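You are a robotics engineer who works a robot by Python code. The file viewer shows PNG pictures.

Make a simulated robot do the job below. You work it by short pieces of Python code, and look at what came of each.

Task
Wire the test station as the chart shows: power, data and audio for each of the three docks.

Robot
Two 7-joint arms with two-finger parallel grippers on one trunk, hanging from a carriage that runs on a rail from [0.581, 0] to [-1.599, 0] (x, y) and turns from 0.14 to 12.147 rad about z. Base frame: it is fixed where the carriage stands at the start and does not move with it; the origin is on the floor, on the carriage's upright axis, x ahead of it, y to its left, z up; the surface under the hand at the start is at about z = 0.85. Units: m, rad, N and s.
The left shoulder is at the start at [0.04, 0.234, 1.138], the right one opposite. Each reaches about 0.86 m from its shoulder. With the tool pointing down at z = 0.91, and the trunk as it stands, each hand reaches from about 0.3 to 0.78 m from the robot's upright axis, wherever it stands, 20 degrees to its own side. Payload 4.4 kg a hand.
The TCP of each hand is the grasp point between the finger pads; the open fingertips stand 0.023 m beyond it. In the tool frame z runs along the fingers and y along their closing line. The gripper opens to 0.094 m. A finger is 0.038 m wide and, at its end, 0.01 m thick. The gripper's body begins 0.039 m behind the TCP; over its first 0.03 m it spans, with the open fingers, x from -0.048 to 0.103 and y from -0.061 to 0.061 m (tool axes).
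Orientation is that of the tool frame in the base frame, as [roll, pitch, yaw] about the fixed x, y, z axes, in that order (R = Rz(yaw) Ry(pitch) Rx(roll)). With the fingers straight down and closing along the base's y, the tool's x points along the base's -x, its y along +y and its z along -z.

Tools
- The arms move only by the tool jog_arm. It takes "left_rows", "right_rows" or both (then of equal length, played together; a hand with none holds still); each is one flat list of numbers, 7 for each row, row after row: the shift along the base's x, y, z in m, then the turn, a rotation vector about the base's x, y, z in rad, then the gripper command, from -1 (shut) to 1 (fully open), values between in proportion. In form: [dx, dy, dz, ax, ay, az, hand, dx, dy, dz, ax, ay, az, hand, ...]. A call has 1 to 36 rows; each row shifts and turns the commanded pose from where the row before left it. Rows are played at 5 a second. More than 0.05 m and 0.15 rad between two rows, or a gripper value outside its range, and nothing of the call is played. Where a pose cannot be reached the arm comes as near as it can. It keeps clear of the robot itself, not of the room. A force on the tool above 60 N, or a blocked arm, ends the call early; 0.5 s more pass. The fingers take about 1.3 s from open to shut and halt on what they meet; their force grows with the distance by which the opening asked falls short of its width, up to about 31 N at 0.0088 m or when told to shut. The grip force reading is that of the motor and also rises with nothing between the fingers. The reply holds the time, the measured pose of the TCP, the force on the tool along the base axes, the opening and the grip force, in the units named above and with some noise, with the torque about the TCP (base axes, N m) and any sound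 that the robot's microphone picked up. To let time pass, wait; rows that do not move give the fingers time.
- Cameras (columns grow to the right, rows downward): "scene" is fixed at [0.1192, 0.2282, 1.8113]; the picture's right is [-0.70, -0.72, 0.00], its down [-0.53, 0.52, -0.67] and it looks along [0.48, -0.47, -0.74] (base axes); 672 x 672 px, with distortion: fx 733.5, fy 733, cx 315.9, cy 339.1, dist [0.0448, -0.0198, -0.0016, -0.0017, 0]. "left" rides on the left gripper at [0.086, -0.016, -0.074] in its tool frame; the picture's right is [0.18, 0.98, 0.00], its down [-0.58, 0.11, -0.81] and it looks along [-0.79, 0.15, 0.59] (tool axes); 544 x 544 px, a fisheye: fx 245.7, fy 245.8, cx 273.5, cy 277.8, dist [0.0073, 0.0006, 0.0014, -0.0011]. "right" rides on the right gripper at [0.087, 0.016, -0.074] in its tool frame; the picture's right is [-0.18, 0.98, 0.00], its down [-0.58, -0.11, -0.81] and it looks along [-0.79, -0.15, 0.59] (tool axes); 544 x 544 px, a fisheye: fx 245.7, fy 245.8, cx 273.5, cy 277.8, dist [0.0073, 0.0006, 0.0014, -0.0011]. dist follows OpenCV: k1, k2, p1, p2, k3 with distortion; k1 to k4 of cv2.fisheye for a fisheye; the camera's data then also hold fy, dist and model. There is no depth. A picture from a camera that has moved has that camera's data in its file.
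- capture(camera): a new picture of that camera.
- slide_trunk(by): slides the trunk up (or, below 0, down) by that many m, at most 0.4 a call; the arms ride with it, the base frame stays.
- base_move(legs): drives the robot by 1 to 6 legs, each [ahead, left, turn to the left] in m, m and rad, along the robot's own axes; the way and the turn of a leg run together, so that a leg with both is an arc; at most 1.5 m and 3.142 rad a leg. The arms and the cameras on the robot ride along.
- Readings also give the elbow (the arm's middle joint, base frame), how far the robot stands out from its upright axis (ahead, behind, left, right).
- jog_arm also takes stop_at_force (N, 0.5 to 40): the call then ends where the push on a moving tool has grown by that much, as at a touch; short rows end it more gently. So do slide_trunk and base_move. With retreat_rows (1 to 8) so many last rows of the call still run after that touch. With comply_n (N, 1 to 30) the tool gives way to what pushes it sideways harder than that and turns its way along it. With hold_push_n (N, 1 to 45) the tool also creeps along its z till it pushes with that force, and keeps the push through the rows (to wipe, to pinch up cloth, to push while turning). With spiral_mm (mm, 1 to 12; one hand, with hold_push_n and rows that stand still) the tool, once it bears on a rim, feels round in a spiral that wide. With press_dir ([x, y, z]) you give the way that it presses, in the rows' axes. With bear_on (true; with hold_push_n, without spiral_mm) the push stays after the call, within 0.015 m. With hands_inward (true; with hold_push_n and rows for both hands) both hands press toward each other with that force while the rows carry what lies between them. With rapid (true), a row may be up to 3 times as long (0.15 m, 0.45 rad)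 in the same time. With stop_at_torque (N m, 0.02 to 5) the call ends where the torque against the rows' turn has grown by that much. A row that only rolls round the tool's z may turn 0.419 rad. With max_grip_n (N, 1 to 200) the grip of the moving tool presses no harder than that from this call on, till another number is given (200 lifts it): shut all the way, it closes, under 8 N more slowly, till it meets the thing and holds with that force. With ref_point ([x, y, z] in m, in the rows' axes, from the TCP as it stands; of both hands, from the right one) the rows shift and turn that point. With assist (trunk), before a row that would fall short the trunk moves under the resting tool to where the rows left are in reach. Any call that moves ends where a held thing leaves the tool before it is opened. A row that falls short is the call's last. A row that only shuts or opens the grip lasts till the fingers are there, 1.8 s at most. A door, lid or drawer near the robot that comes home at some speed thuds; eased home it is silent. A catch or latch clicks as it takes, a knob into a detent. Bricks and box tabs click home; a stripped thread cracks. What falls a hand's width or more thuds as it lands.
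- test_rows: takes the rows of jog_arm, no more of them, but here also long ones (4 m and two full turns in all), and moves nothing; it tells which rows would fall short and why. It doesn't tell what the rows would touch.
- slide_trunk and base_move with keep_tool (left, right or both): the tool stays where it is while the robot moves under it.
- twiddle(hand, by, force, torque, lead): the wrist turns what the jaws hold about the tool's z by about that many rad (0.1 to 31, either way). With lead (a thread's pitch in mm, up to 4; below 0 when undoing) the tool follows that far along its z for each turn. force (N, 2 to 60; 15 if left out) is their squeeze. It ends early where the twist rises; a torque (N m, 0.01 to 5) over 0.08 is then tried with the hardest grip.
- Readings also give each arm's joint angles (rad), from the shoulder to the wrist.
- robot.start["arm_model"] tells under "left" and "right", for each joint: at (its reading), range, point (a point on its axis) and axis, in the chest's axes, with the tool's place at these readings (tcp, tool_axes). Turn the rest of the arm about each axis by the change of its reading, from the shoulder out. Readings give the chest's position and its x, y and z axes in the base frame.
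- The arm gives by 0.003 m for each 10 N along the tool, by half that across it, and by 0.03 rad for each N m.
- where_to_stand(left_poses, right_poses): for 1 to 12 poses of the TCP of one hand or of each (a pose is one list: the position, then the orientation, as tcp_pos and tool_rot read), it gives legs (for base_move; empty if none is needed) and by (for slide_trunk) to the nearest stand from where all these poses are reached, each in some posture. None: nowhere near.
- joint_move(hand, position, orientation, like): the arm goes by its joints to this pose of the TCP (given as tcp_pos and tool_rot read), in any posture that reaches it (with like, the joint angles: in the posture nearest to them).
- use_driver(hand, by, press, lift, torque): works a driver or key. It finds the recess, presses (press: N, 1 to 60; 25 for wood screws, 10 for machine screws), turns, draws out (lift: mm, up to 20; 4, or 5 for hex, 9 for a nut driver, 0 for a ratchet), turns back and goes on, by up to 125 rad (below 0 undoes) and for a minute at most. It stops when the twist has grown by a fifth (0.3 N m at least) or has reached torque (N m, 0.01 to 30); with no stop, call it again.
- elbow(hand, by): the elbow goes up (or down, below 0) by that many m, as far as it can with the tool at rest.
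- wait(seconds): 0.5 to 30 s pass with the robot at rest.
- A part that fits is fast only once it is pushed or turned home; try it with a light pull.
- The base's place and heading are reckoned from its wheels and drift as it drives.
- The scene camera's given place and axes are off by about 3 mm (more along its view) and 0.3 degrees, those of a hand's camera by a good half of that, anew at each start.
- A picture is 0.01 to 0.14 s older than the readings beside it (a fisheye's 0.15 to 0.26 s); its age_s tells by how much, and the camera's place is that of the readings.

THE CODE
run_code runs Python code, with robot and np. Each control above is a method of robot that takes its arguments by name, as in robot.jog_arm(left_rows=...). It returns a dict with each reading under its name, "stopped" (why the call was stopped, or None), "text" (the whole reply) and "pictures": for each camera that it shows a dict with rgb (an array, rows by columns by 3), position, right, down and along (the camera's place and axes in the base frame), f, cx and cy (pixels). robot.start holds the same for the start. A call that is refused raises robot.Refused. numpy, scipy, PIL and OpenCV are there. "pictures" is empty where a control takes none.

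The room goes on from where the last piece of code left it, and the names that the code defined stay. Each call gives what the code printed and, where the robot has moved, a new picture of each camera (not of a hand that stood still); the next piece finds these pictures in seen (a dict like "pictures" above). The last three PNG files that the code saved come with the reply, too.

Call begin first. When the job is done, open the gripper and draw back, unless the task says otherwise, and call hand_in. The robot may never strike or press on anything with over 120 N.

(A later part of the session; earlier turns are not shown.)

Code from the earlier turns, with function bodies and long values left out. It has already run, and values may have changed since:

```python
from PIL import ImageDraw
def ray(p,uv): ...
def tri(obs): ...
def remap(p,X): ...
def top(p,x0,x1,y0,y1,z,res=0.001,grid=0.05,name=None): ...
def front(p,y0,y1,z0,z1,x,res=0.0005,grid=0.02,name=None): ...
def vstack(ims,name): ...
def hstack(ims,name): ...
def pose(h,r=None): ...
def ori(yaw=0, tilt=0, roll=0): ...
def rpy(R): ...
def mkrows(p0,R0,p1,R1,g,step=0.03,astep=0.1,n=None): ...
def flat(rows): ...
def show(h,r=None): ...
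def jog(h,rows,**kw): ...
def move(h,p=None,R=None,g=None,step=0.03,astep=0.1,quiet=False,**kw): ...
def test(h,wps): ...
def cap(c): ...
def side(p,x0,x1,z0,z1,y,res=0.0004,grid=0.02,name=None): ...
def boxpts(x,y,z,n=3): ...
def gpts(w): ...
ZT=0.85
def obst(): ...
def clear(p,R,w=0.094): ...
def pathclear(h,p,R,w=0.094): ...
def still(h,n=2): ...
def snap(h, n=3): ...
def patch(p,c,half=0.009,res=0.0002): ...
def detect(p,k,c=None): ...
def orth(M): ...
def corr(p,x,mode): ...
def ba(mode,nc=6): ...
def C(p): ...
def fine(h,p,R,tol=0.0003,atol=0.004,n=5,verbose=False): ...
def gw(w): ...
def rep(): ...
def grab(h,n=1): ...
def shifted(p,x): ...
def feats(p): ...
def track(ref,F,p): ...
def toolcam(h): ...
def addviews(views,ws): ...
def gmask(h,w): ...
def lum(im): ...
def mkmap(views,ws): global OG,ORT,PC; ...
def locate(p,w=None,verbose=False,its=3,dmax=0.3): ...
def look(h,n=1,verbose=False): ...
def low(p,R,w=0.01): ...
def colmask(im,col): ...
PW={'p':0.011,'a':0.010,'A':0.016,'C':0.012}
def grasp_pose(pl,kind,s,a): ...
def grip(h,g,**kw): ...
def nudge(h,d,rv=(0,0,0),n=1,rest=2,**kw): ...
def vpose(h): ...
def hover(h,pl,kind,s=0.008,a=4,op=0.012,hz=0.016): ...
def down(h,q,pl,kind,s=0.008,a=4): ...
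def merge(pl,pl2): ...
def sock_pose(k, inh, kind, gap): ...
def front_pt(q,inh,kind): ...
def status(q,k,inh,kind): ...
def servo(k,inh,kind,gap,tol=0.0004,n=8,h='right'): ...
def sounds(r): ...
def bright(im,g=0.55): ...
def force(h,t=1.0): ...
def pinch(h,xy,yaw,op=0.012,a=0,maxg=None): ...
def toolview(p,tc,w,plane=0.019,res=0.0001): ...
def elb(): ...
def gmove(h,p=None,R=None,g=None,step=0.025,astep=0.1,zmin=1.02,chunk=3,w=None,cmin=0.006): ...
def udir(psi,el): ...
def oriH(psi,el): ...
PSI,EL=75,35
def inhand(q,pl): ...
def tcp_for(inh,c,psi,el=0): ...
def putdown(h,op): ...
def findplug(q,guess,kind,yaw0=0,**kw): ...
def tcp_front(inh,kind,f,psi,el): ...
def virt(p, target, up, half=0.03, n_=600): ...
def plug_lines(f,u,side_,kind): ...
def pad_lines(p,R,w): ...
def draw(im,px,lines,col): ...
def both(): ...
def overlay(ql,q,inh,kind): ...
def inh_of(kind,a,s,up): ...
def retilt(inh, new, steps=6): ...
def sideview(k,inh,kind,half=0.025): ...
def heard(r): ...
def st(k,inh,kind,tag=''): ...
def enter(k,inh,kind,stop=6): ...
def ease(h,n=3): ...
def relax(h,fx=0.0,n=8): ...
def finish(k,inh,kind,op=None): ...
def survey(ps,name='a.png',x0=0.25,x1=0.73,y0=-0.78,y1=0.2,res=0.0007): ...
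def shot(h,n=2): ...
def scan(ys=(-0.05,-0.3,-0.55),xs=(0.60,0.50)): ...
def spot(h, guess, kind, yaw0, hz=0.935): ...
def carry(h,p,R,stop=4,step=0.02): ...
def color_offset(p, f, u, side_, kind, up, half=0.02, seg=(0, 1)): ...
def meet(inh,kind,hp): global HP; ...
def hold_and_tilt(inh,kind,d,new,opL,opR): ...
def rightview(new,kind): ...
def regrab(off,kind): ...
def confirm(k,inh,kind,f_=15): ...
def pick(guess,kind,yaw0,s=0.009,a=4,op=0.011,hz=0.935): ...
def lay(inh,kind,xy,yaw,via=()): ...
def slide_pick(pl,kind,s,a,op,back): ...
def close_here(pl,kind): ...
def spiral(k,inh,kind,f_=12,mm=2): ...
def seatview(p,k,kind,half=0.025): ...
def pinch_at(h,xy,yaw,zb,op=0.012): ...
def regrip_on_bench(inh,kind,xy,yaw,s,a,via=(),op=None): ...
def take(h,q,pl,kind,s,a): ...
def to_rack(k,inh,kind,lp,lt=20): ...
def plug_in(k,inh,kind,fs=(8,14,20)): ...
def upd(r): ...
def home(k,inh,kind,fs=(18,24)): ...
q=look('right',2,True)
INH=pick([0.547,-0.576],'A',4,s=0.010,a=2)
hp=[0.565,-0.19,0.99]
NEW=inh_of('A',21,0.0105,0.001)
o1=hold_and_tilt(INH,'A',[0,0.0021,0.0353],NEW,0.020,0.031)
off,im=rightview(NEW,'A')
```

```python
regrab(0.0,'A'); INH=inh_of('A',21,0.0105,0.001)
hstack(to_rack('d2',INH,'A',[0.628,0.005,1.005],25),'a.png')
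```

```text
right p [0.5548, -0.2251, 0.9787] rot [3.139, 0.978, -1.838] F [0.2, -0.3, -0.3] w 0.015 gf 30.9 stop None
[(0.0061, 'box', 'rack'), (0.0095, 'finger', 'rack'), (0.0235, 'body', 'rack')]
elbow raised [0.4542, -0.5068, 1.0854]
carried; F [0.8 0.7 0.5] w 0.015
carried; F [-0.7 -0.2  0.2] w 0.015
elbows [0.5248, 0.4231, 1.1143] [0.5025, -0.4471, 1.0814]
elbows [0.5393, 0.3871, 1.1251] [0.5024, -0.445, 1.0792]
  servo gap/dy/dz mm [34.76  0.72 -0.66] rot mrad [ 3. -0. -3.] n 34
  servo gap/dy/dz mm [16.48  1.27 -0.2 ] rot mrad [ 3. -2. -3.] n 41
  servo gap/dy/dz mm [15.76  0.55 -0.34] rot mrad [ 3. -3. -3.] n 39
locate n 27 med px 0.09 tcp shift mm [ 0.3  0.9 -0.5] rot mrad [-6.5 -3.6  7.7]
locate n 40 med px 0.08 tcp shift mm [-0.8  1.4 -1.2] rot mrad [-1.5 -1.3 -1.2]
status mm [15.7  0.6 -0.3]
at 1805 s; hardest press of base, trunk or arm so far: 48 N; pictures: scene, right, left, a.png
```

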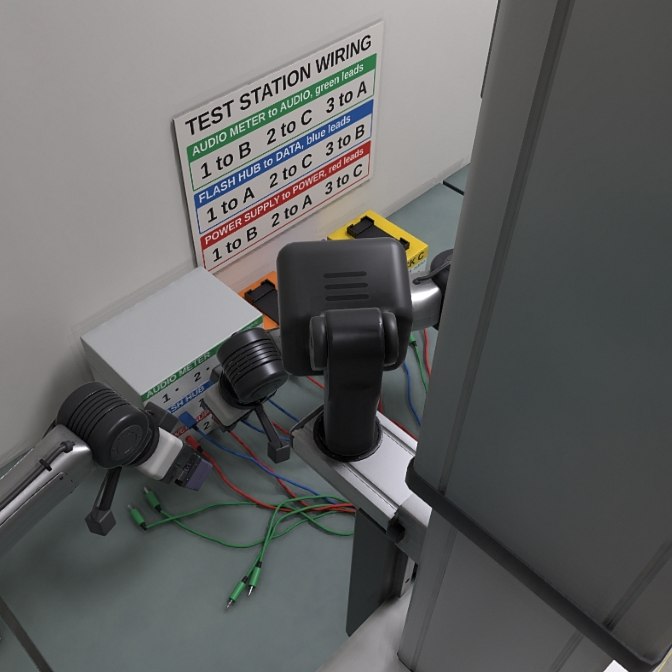

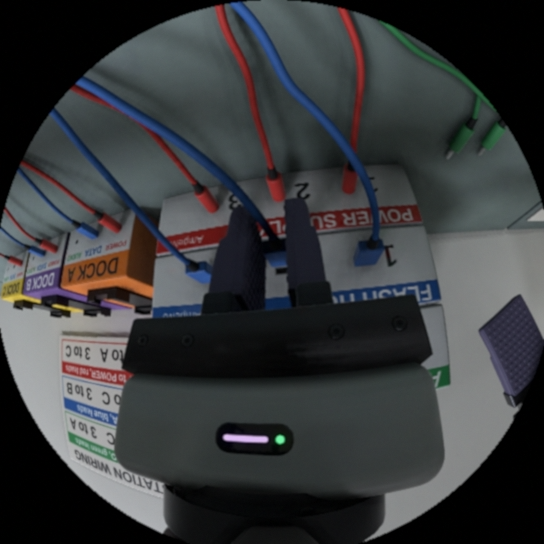

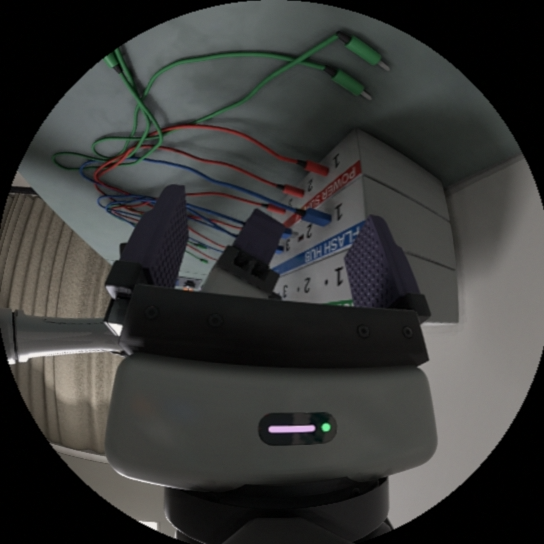

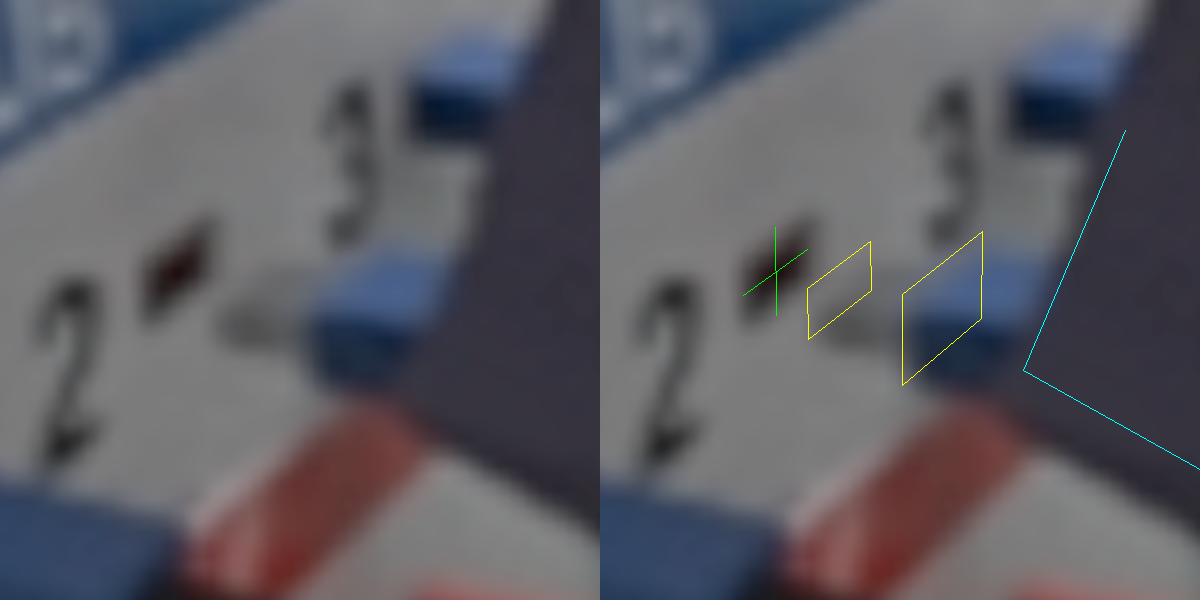

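```python
INH=inh_of('A',21,0.0096,0.0003)
ok=plug_in('d2',INH,'A'); print(ok)
hstack(sideview('d2',INH,'A'),'a.png')
```

```text
servo gap/dy/dz mm [16.65  0.59 -1.02] rot mrad [ 3. -3. -3.] n 40
  servo gap/dy/dz mm [11.94 -0.45 -0.17] rot mrad [ 3. -2. -3.] n 40
STOPPED stopped in row 3 (right hand): the force on the tool changed by as much as was asked; the commanded pose now lies on the row's line, as far along as the tool got
[]
entered gap/dy/dz [10.4 -0.3  0.2] F [-0.6, 0.8, 0.4] n 39
   [ 1823.2 heard: snap ]
STOPPED stopped in row 5 (right hand): it sank and bears again, or is held from two sides; the commanded pose is now the measured one
['the right tool went since the first touch: [0.0057, 0.0006, 0.0013]', 'heard: snap']
spiral gap/dy/dz [2.5 0.1 0.1] F [-3.3, -0.5, 0.1] n 43
[]
confirm gap/dy/dz [ 1.   0.2 -0. ] F [-17.9, -1.6, 3.2] n 45
True
locate n 22 med px 0.10 tcp shift mm [-0.4  1.1  0. ] rot mrad [-7.1 -0.7  3.2]
locate n 45 med px 0.08 tcp shift mm [0.5 0.6 0.2] rot mrad [-1.1  0.1 -1.8]
status mm [ 1.   0.2 -0. ]
at 1827 s; hardest press of base, trunk or arm so far: 48 N; pictures: scene, right, a.png
```

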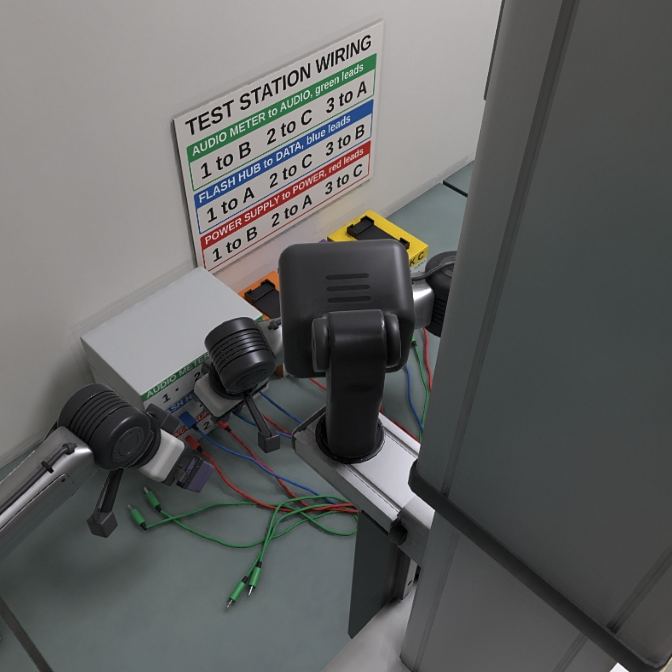

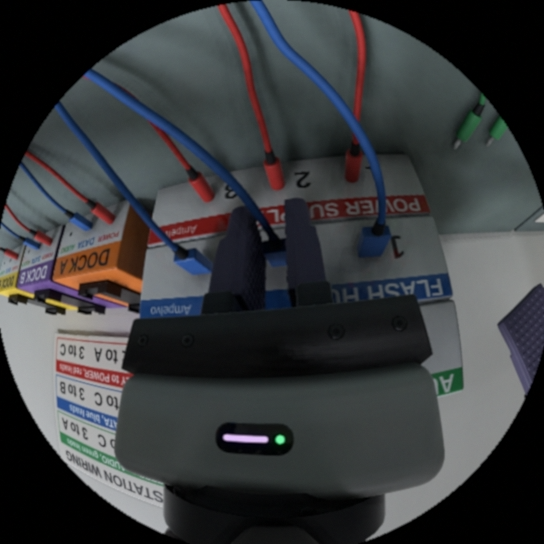

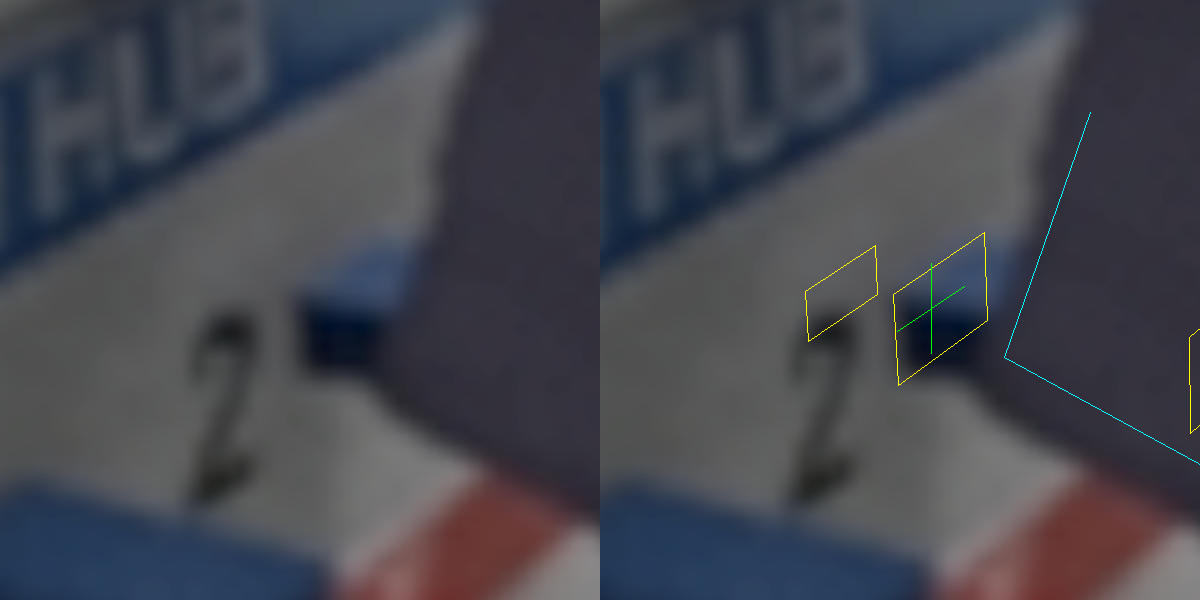

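```python
finish('d2',INH,'A')
gmove('left',[0.58,0.15,1.08],ori(-50,15),step=0.04); gmove('left',[0.52,0.33,1.12],ori(-40,10),g=1,step=0.04)
ps=[]
for x,y in [(0.58,-0.30),(0.47,-0.30),(0.47,-0.47),(0.60,-0.47),(0.60,-0.62),(0.48,-0.62)]:
    gmove('right',[x,y,1.0],ori(0,-8 if x>0.55 else -15),g=1,step=0.04,chunk=6); ps.append(shot('right',1))
survey(ps,'a.png',x0=0.28,x1=0.73,y0=-0.72,y1=-0.2,res=0.0005); elb()
```

```text
unloaded gap/dy/dz [1.  0.2 0.1] F [-3.6, 0.4, -1.6] n 46
pulled gap/dy/dz [1.1 0.2 0.2] F [3.9, 1.6, -0.5] n 45
[]
['pA', 'p2', 'pB', 'p1', 'p3', 'pC', 'dA', 'd1', 'd3', 'dB', 'd2']
elbows [0.3112, 0.5904, 1.1719] [0.1958, -0.607, 1.1469]
at 1866 s; hardest press of base, trunk or arm so far: 48 N; pictures: scene, right, left, a.png
```

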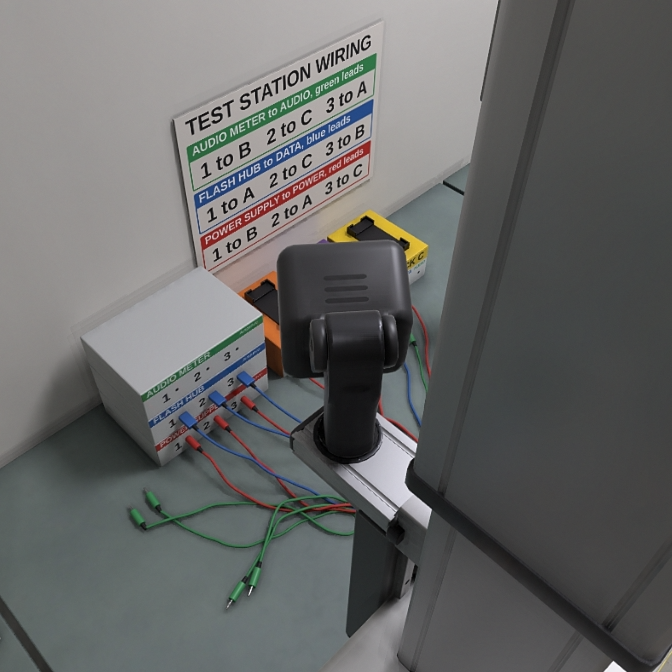

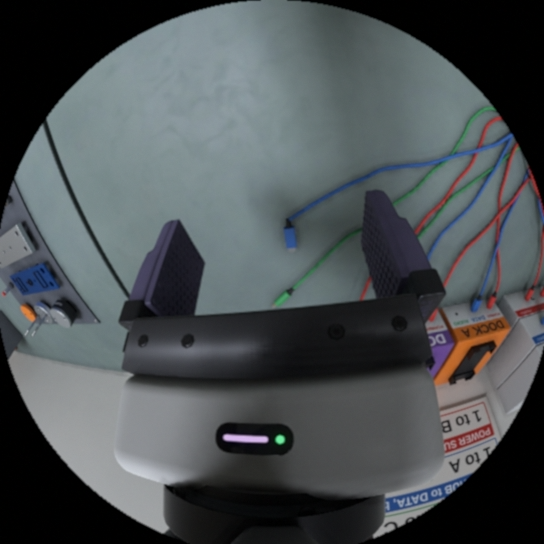

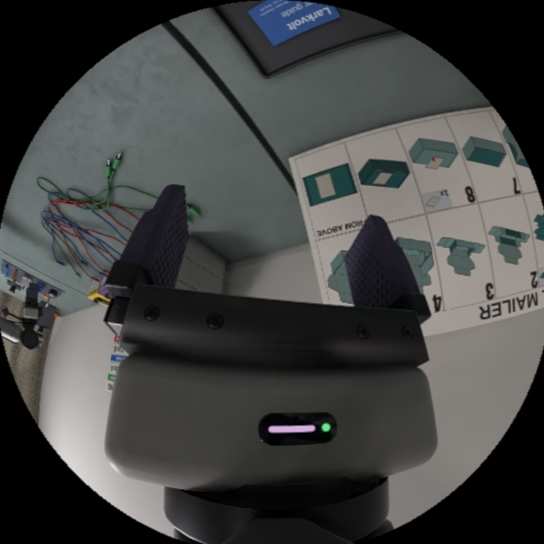

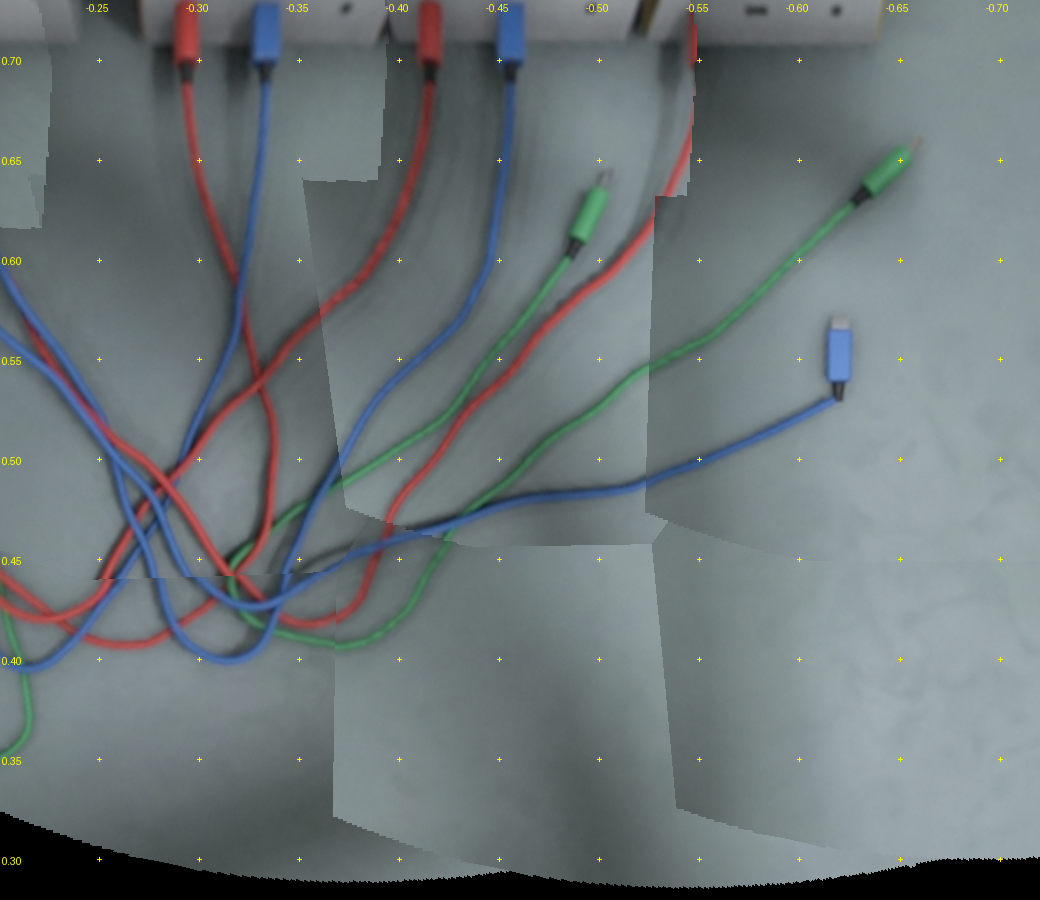

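```python
INH=pick([0.553,-0.62],'C',0,s=-0.010,a=0)
nudge('right',[0,0,0.015],n=3,rest=0)
INH=regrip_on_bench(INH,'C',[0.55,-0.64],-55,0.008,4)
```

```text
{'c': array([ 0.5523, -0.619 ,  0.8532]), 'yaw': -1.5, 'L': 0.028, 'W': 0.013} n 32
clear at grasp [(0.0, 'finger', 'table'), (0.06, 'body', 'table'), (0.066, 'box', 'table')]
{'c': array([ 0.5522, -0.6189,  0.8532]), 'yaw': 1.5, 'L': 0.0276, 'W': 0.0142} 18
STOPPED stopped in row 7 (right hand): the force on the tool changed by as much as was asked; the commanded pose now lies on the row's line, as far along as the tool got
down: tcp err mm [-1.2 -1.5  0.3] n 20 F [0.3, 0.6, 0.8]
right p [0.554, -0.6211, 0.8726] rot [3.137, -0.002, 3.112] F [-0.8, -0.8, -0.2] w 0.011 gf 31.0 stop None
in hand c mm [ 2.6  0.  19.6] tilt 0.0 lowest 0.8503
carried; F [ 0.6 -0.3 -0.1] w 0.011
STOPPED stopped in row 11 (right hand): the force on the tool changed by as much as was asked; the commanded pose now lies on the row's line, as far along as the tool got
{'c': array([ 0.5489, -0.6413,  0.8532]), 'yaw': -55.2, 'L': 0.0284, 'W': 0.0139} 21
{'c': array([ 0.5495, -0.641 ,  0.8532]), 'yaw': -54.7, 'L': 0.0294, 'W': 0.0128}
STOPPED stopped in row 9 (right hand): the force on the tool changed by as much as was asked; the commanded pose now lies on the row's line, as far along as the tool got
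down: tcp err mm [-0.1 -0.9  0.2] n 26 F [-0.3, -0.2, 0.9]
right p [0.5398, -0.6282, 0.8747] rot [-3.141, 0.063, 2.181] F [0.4, 0.1, -0.6] w 0.0109 gf 30.5 stop None
in hand c mm [-14.6   0.   21.8] tilt 3.8 lowest 0.8502
at 1897 s; hardest press of base, trunk or arm so far: 48 N; pictures: scene, right, b.png, c.png
```

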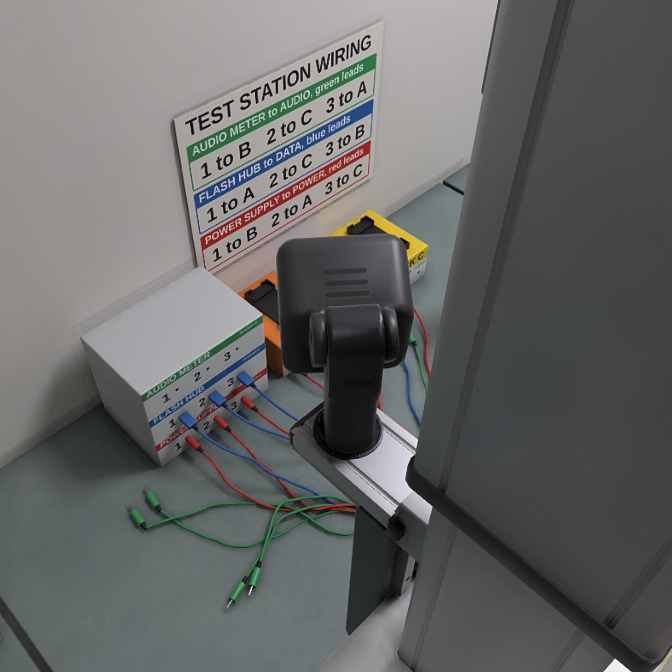

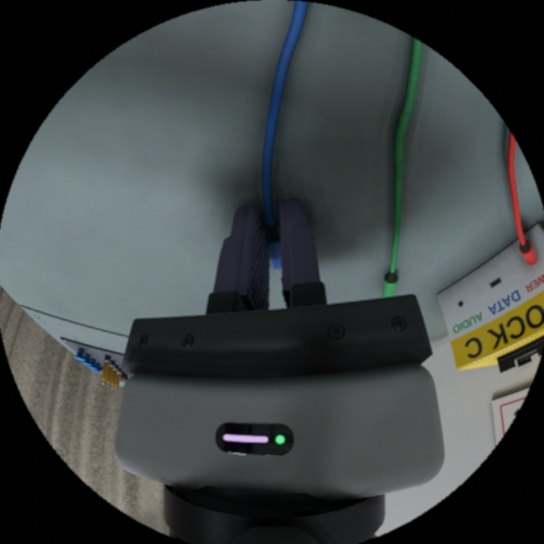

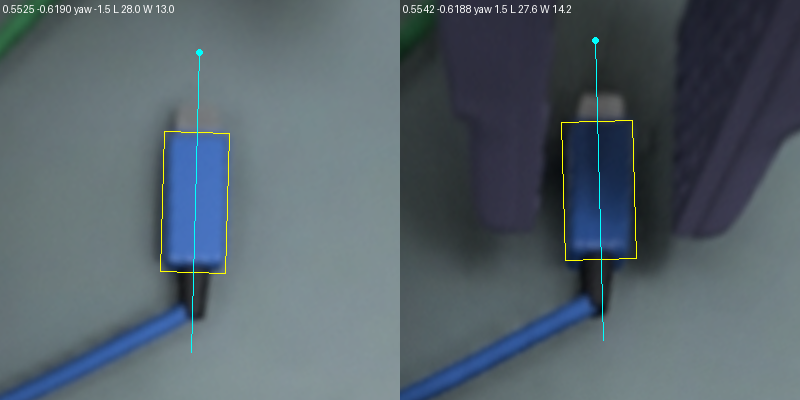

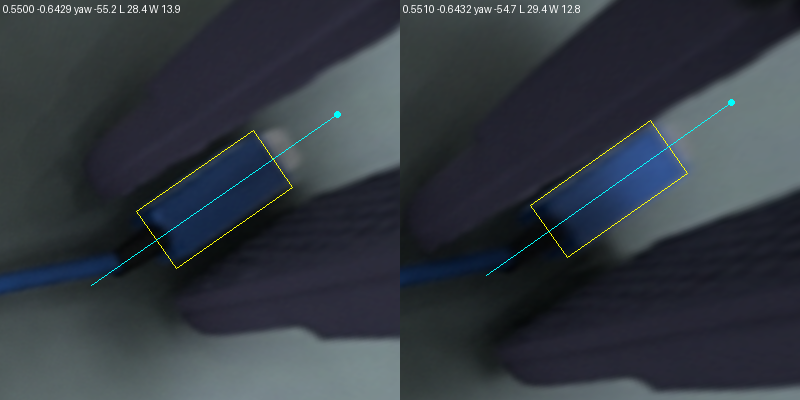

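```python
nudge('right',[0,0,0.025],n=4,rest=0)
p,R=sock_pose('dC',INH,'C',0.03)
carry('right',p+[-0.09,-0.01,0.012],R); carry('right',p+[0,0,0.003],R)
ok=plug_in('dC',INH,'C'); print(ok)
if ok: finish('dC',INH,'C')
```

```text
carried; F [ 0.4 -0.2  0. ] w 0.0109
carried; F [ 0.6  1.1 -0.5] w 0.0109
  servo gap/dy/dz mm [29.53  2.21  3.85] rot mrad [ 1.  7. -6.] n 37
  servo gap/dy/dz mm [ 8.83 -0.62 -0.77] rot mrad [ 6.  2. -4.] n 35
  servo gap/dy/dz mm [ 8.84 -0.6  -0.8 ] rot mrad [ 6.  2. -4.] n 35
  servo gap/dy/dz mm [ 9.37  1.02 -0.4 ] rot mrad [ 7. -0. -3.] n 36
  servo gap/dy/dz mm [ 9.31 -0.98  0.21] rot mrad [ 6. -1. -4.] n 35
  servo gap/dy/dz mm [ 9.63 -0.22  0.51] rot mrad [ 6. -0. -4.] n 35
  servo gap/dy/dz mm [ 9.6  -0.17  0.49] rot mrad [ 6. -0. -4.] n 35
STOPPED stopped in row 6 (right hand): the force on the tool changed by as much as was asked; the commanded pose now lies on the row's line, as far along as the tool got
[]
entered gap/dy/dz [ 6.7 -0.2 -0.3] F [-1.5, -1.5, -0.9] n 35
   [ 1934.0 heard: snap ]
STOPPED stopped in row 5 (right hand): it sank and bears again, or is held from two sides; the commanded pose is now the measured one
['the right tool went since the first touch: [0.0043, -0.0001, 0.0005]', 'heard: snap']
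spiral gap/dy/dz [ 2.9  0.4 -0.2] F [-3.4, -1.0, -0.9] n 38
[]
confirm gap/dy/dz [ 1.5  0.2 -0.2] F [-17.0, 1.9, 5.0] n 40
True
unloaded gap/dy/dz [ 1.3  0.3 -0.2] F [0.0, -0.2, 0.3] n 39
pulled gap/dy/dz [ 1.4  0.3 -0.2] F [2.0, -1.5, -0.8] n 39
[]
['pA', 'p2', 'pB', 'p1', 'p3', 'pC', 'dA', 'd1', 'd3', 'dB', 'd2', 'dC']
at 1957 s; hardest press of base, trunk or arm so far: 48 N; pictures: scene, right
```

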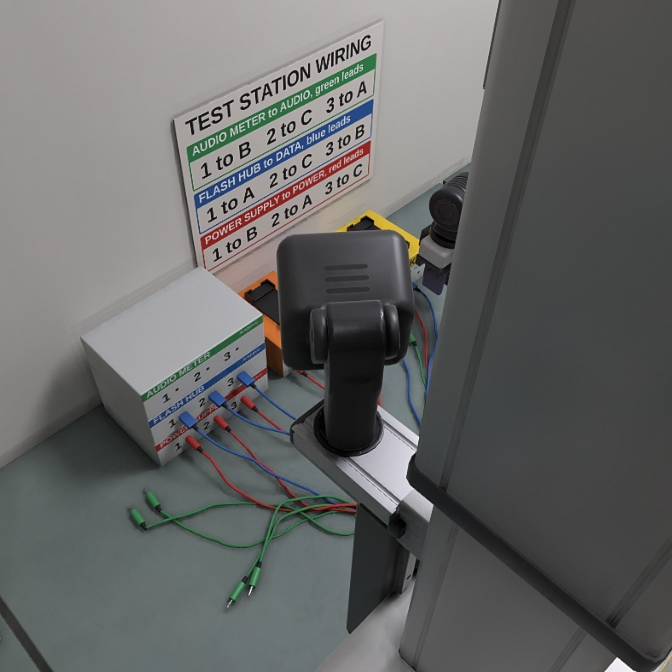

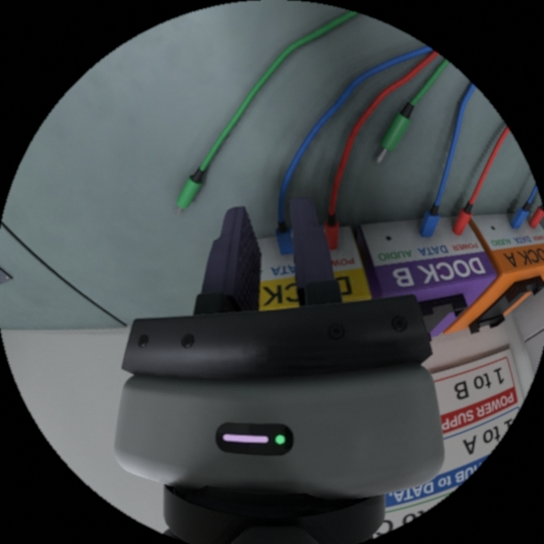

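```python
def fullscan(pts=[(0.60,-0.62),(0.48,-0.62),(0.48,-0.45),(0.60,-0.45),(0.59,-0.30),(0.47,-0.30),(0.47,-0.15),(0.56,-0.15),(0.57,0.0),(0.47,0.0)],z=1.0):
    ps=[]
    for x,y in pts:
        gmove('right',[x,y,z],ori(0,-8 if x>0.55 else -15),g=1,step=0.04,chunk=6); ps.append(shot('right',1))
    return ps
ps=fullscan()
survey(ps,'a.png',x0=0.33,x1=0.73,y0=-0.70,y1=-0.2,res=0.00045); survey(ps,'b.png',x0=0.33,x1=0.73,y0=-0.38,y1=0.12,res=0.00045); elb()
```

```text
elbows [0.3142, 0.5919, 1.1707] [0.5654, -0.3162, 1.0966]
at 1974 s; hardest press of base, trunk or arm so far: 48 N; pictures: scene, right, a.png, b.png
```

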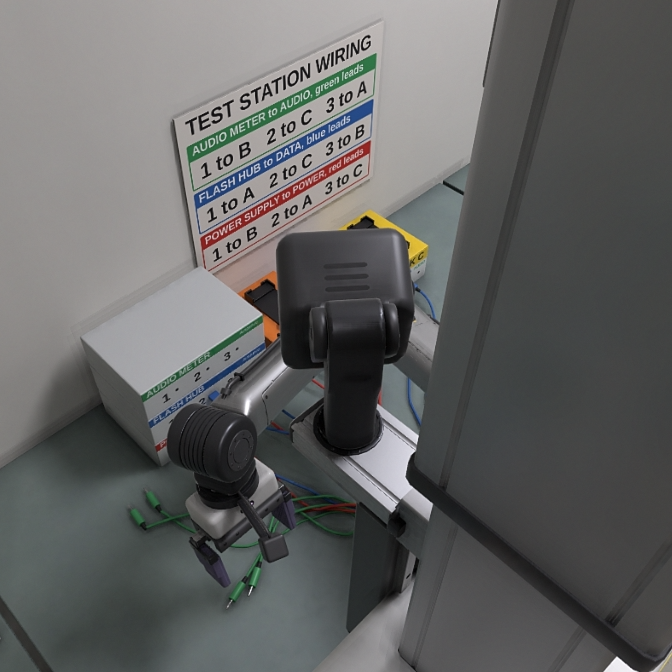

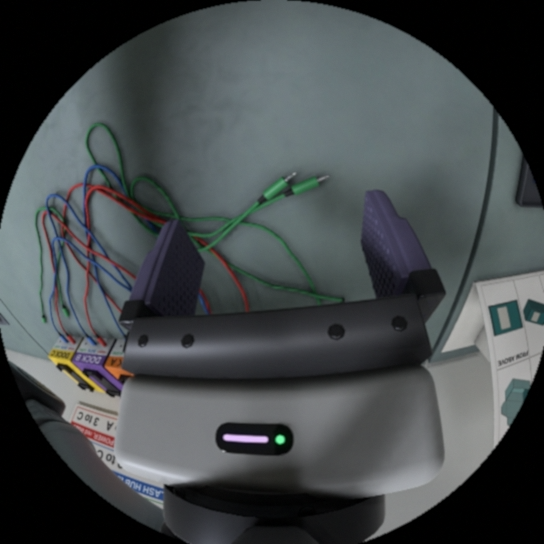

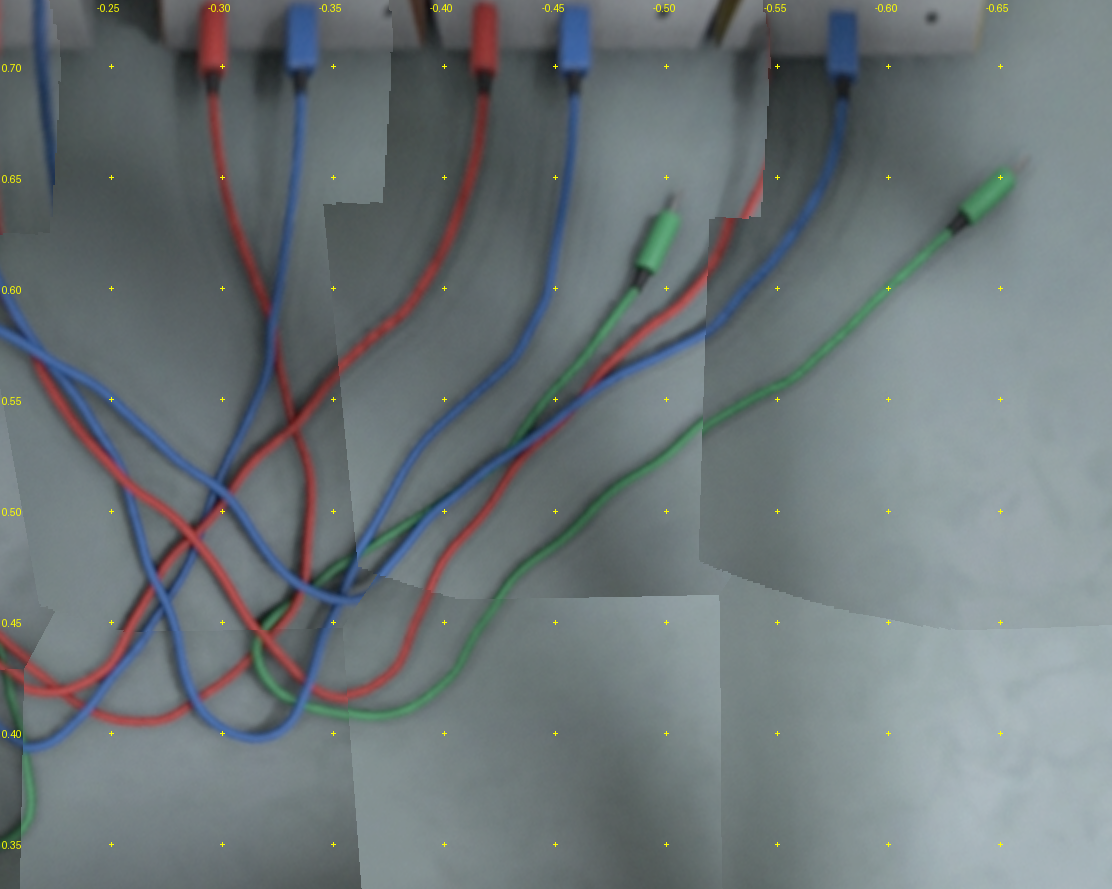

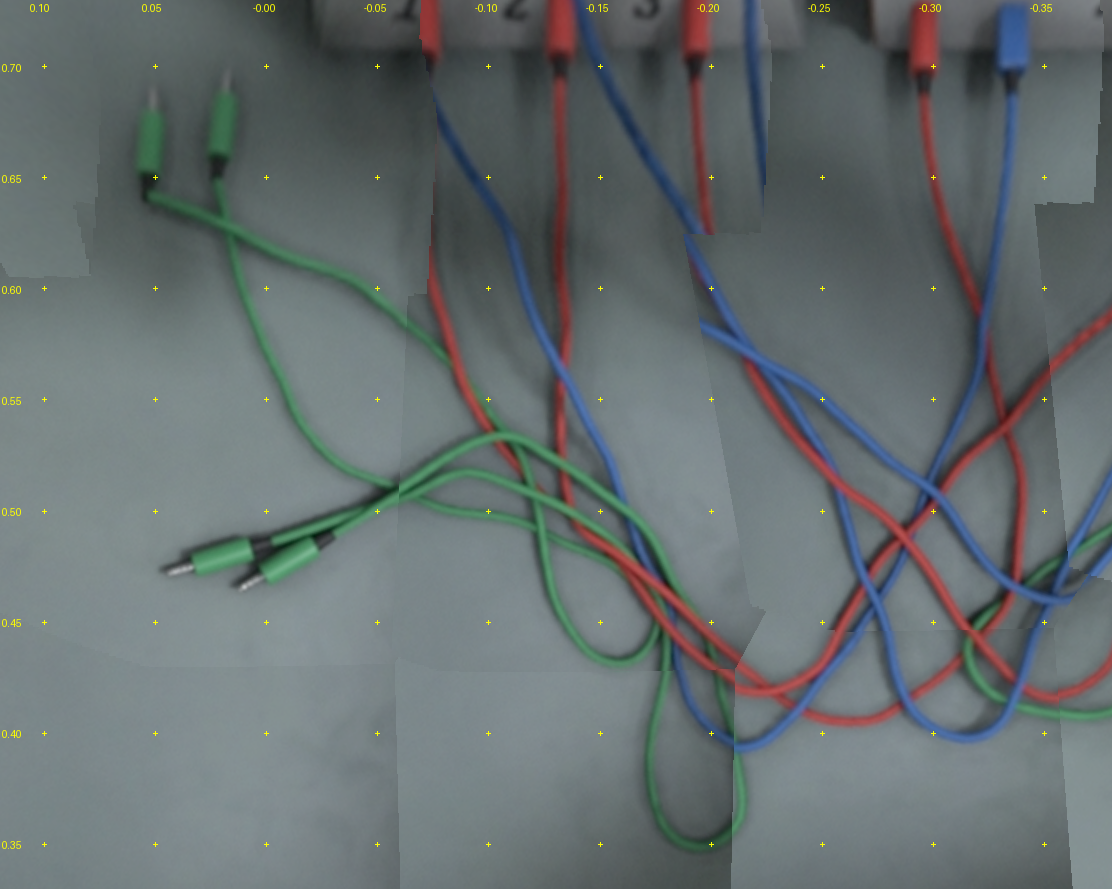

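```python
gmove('right',[0.52,-0.25,1.02],ori(0,-8),g=gw(0.06),step=0.04,chunk=6)
pl,im=spot('right',[0.62,-0.496],'a',-25); q=look('right',2,True)
def footprint(q,pl,kind,s,a,op,half=0.05,res=0.0002):
    c=pl['c']; im=top(q,c[0]-half,c[0]+half,c[1]-half,c[1]+half,ZT+0.003,res=res,grid=0.02); d=ImageDraw.Draw(im)
    p,R=grasp_pose(pl,kind,s,a); w=PW[kind]+op
    for sg in(1,-1):
        P=np.array([[x,sg*y,0.023] for x,y in[(-.019,w/2),(.019,w/2),(.019,w/2+.01),(-.019,w/2+.01)]])@R.T+p
        d.polygon([((c[1]+half-b[1])/res,(c[0]+half-b[0])/res) for b in P],outline='cyan')
    return im
hstack([footprint(q,pl,'a',0.009,4,0.008),footprint(q,pl,'a',-0.012,0,0.008)],'a.png')
```

```text
{'c': array([ 0.6194, -0.493 ,  0.855 ]), 'yaw': -24.6, 'L': 0.0282, 'W': 0.0109} n 39
locate n 39 med px 0.04 tcp shift mm [0.3 1.3 0.4] rot mrad [-2.7 -6.8  2.1]
at 1981 s; hardest press of base, trunk or arm so far: 48 N; pictures: scene, right, a.png
```

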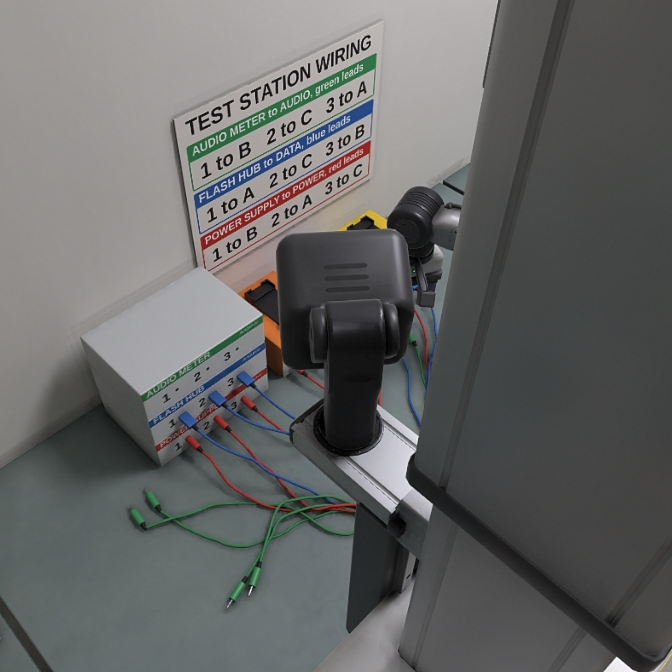

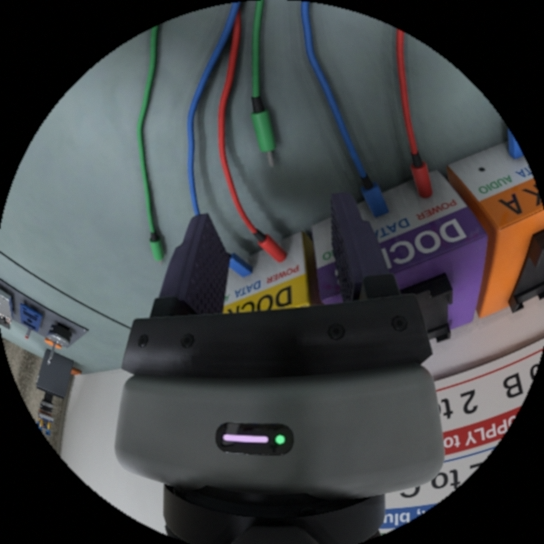

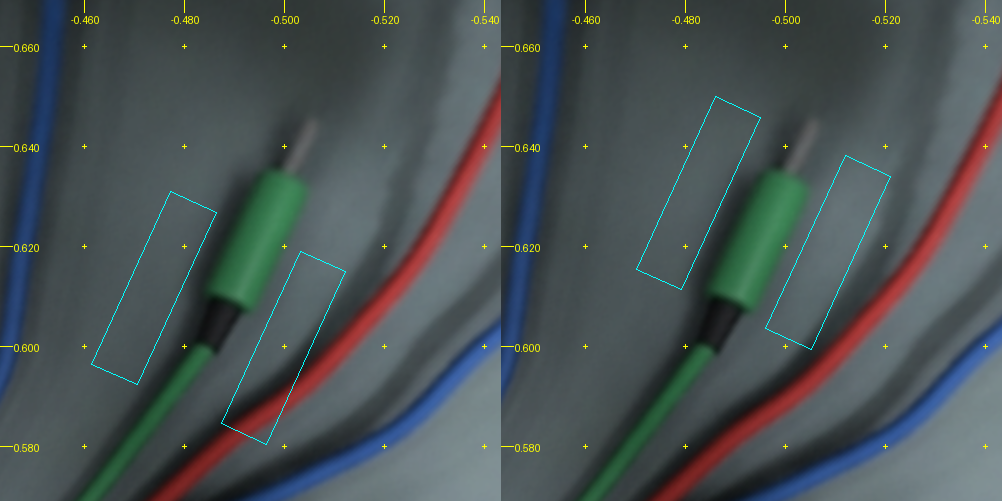

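```python
INH=pick(pl['c'],'a',-24.6,s=-0.014,a=0,op=0.008)
print(clear(*tcp_for(INH,[0.643,-0.486,ZT+0.005],-8),0.02))
nudge('right',[0,0,0.012],n=3,rest=0)
INH=regrip_on_bench(INH,'a',[0.643,-0.486],-8,0.009,4,op=0.019)
```

```text
{'c': array([ 0.6192, -0.493 ,  0.855 ]), 'yaw': -24.8, 'L': 0.0282, 'W': 0.0108} n 38
clear at grasp [(0.0, 'finger', 'table'), (0.023, 'box', 'dock'), (0.0333, 'body', 'dock')]
{'c': array([ 0.6195, -0.493 ,  0.855 ]), 'yaw': -25.2, 'L': 0.0286, 'W': 0.0115} 19
STOPPED stopped in row 7 (right hand): the force on the tool changed by as much as was asked; the commanded pose now lies on the row's line, as far along as the tool got
down: tcp err mm [-1.2  0.5 -0. ] n 15 F [-0.6, -0.2, 0.2]
right p [0.6256, -0.4956, 0.8725] rot [-3.138, -0.008, 2.698] F [0.3, 0.4, 0.0] w 0.0099 gf 30.9 stop None
in hand c mm [ 6.6  0.  17.9] tilt -0.2 lowest 0.8499
[(-0.0002, 'finger', 'table'), (0.0071, 'box', 'dock'), (0.022, 'box', 'cradle')]
carried; F [-0.3 -0.2 -0.2] w 0.0099
STOPPED stopped in row 10 (right hand): the force on the tool changed by as much as was asked; the commanded pose now lies on the row's line, as far along as the tool got
{'c': array([ 0.644 , -0.4868,  0.855 ]), 'yaw': -14.0, 'L': 0.0282, 'W': 0.0118} 19
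{'c': array([ 0.6431, -0.4892,  0.855 ]), 'yaw': -18.4, 'L': 0.029, 'W': 0.0115}
STOPPED stopped in row 7 (right hand): the force on the tool changed by as much as was asked; the commanded pose now lies on the row's line, as far along as the tool got
down: tcp err mm [-0.2 -0.6  0. ] n 17 F [0.5, -0.4, -0.2]
right p [0.6256, -0.4856, 0.8745] rot [-3.14, 0.07, 2.853] F [-0.2, -0.7, 0.5] w 0.0098 gf 31.5 stop None
in hand c mm [-15.3   0.   20.4] tilt 4.3 lowest 0.8502
at 2007 s; hardest press of base, trunk or arm so far: 48 N; pictures: scene, right, b.png, c.png
```

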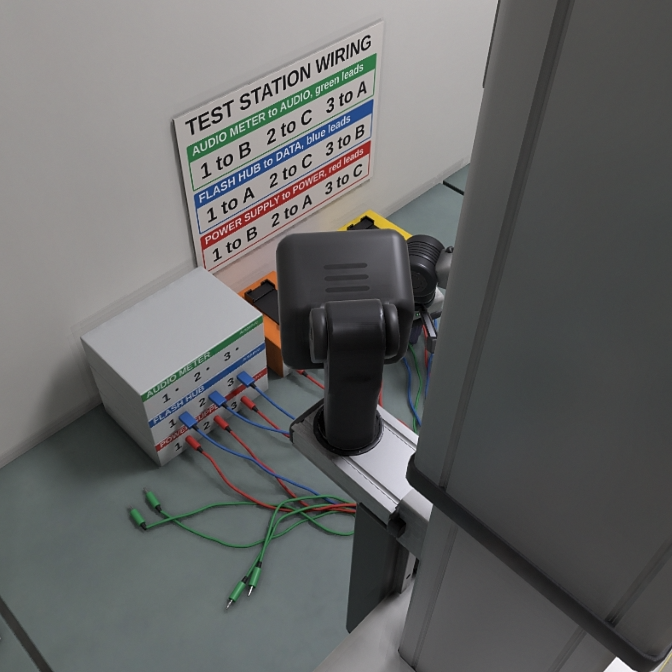

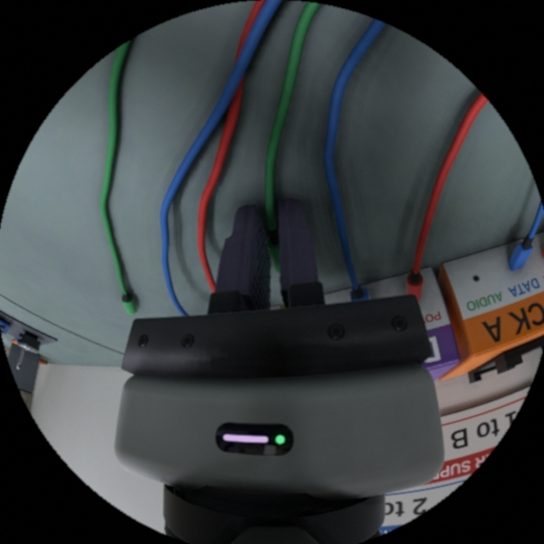

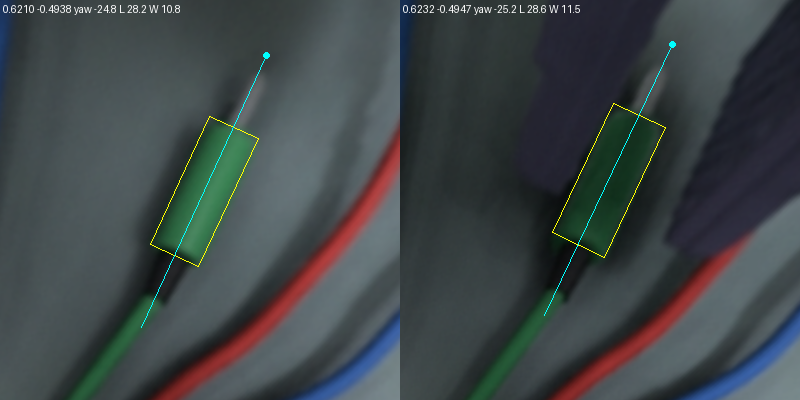

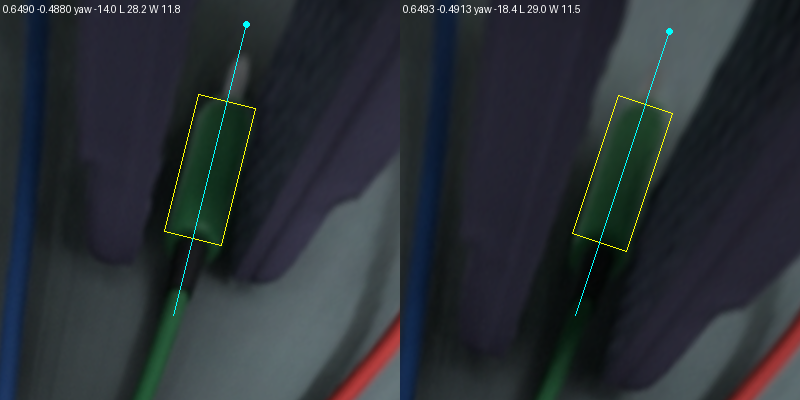

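```python
nudge('right',[0,0,0.015],n=4,rest=0)
p,R=sock_pose('aB',INH,'a',0.03); carry('right',p+[0,0,0.003],R)
ok=plug_in('aB',INH,'a'); print(ok)
```

```text
carried; F [-0.2 -0.1 -0.5] w 0.0099
  servo gap/dy/dz mm [30.56  0.14  4.48] rot mrad [0. 5. 4.] n 35
  servo gap/dy/dz mm [13.27  0.29  0.61] rot mrad [1. 6. 5.] n 28
  servo gap/dy/dz mm [13.27  0.26  0.55] rot mrad [0. 8. 3.] n 28
  servo gap/dy/dz mm [13.22  0.3   0.48] rot mrad [1. 8. 5.] n 28
  servo gap/dy/dz mm [13.19  0.29  0.16] rot mrad [ 0. 10.  3.] n 28
STOPPED stopped in row 11 (right hand): the force on the tool changed by as much as was asked; the commanded pose now lies on the row's line, as far along as the tool got
[]
entered gap/dy/dz [ 7.1  0.1 -0.5] F [-3.4, 1.7, 3.0] n 32
pressed 8 gap/dy/dz [ 6.7  0.  -0.6] F [-8.1, 2.8, 3.2] n 35
   [ 2031.3 heard: snap ]
pressed 14 gap/dy/dz [ 2.1  0.  -0.7] F [-9.2, 1.7, 1.3] n 37
 gap/dy/dz [ 2.1  0.  -0.7] F [-9.5, 1.4, 1.3] n 37
[]
confirm gap/dy/dz [ 1.5 -0.  -0.8] F [-17.8, 3.4, 5.3] n 38
True
at 2035 s; hardest press of base, trunk or arm so far: 48 N; pictures: scene, right
```

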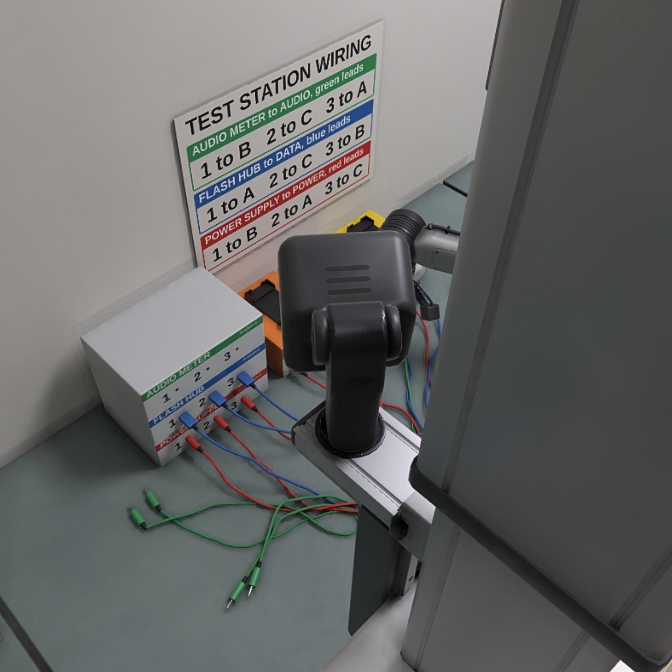

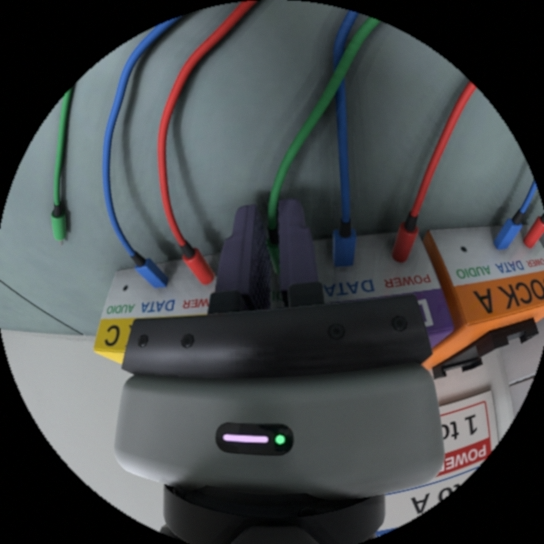

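```python
finish('aB',INH,'a')
for a_ in (2,4,8,12):
    ih=inh_of('a',a_,0.010,0.004); print(a_,clear(*sock_pose('a1',ih,'a',0.0),0.02))
print(clear(*sock_pose('a1',INH,'a',0.0),0.02))
ps=fullscan([(0.59,-0.32),(0.47,-0.32),(0.48,-0.47),(0.60,-0.47),(0.60,-0.62),(0.48,-0.62)])
survey(ps,'a.png',x0=0.33,x1=0.73,y0=-0.70,y1=-0.2,res=0.00045)
```

```text
unloaded gap/dy/dz [ 1.5  0.1 -0.4] F [0.0, 0.7, 0.0] n 37
pulled gap/dy/dz [ 1.5  0.1 -0.4] F [4.3, -0.6, -1.4] n 37
[]
['pA', 'p2', 'pB', 'p1', 'p3', 'pC', 'dA', 'd1', 'd3', 'dB', 'd2', 'dC', 'aB']
2 [(0.01, 'finger', 'rack'), (0.0216, 'body', 'rack'), (0.0273, 'box', 'rack')]
4 [(0.01, 'finger', 'rack'), (0.0222, 'body', 'rack'), (0.0277, 'box', 'rack')]
8 [(0.01, 'finger', 'rack'), (0.0239, 'body', 'rack'), (0.0288, 'box', 'rack')]
12 [(0.01, 'finger', 'rack'), (0.0258, 'body', 'rack'), (0.0299, 'box', 'rack')]
[(0.0092, 'finger', 'rack'), (0.0237, 'body', 'rack'), (0.0294, 'box', 'rack')]
at 2063 s; hardest press of base, trunk or arm so far: 48 N; pictures: scene, right, a.png
```

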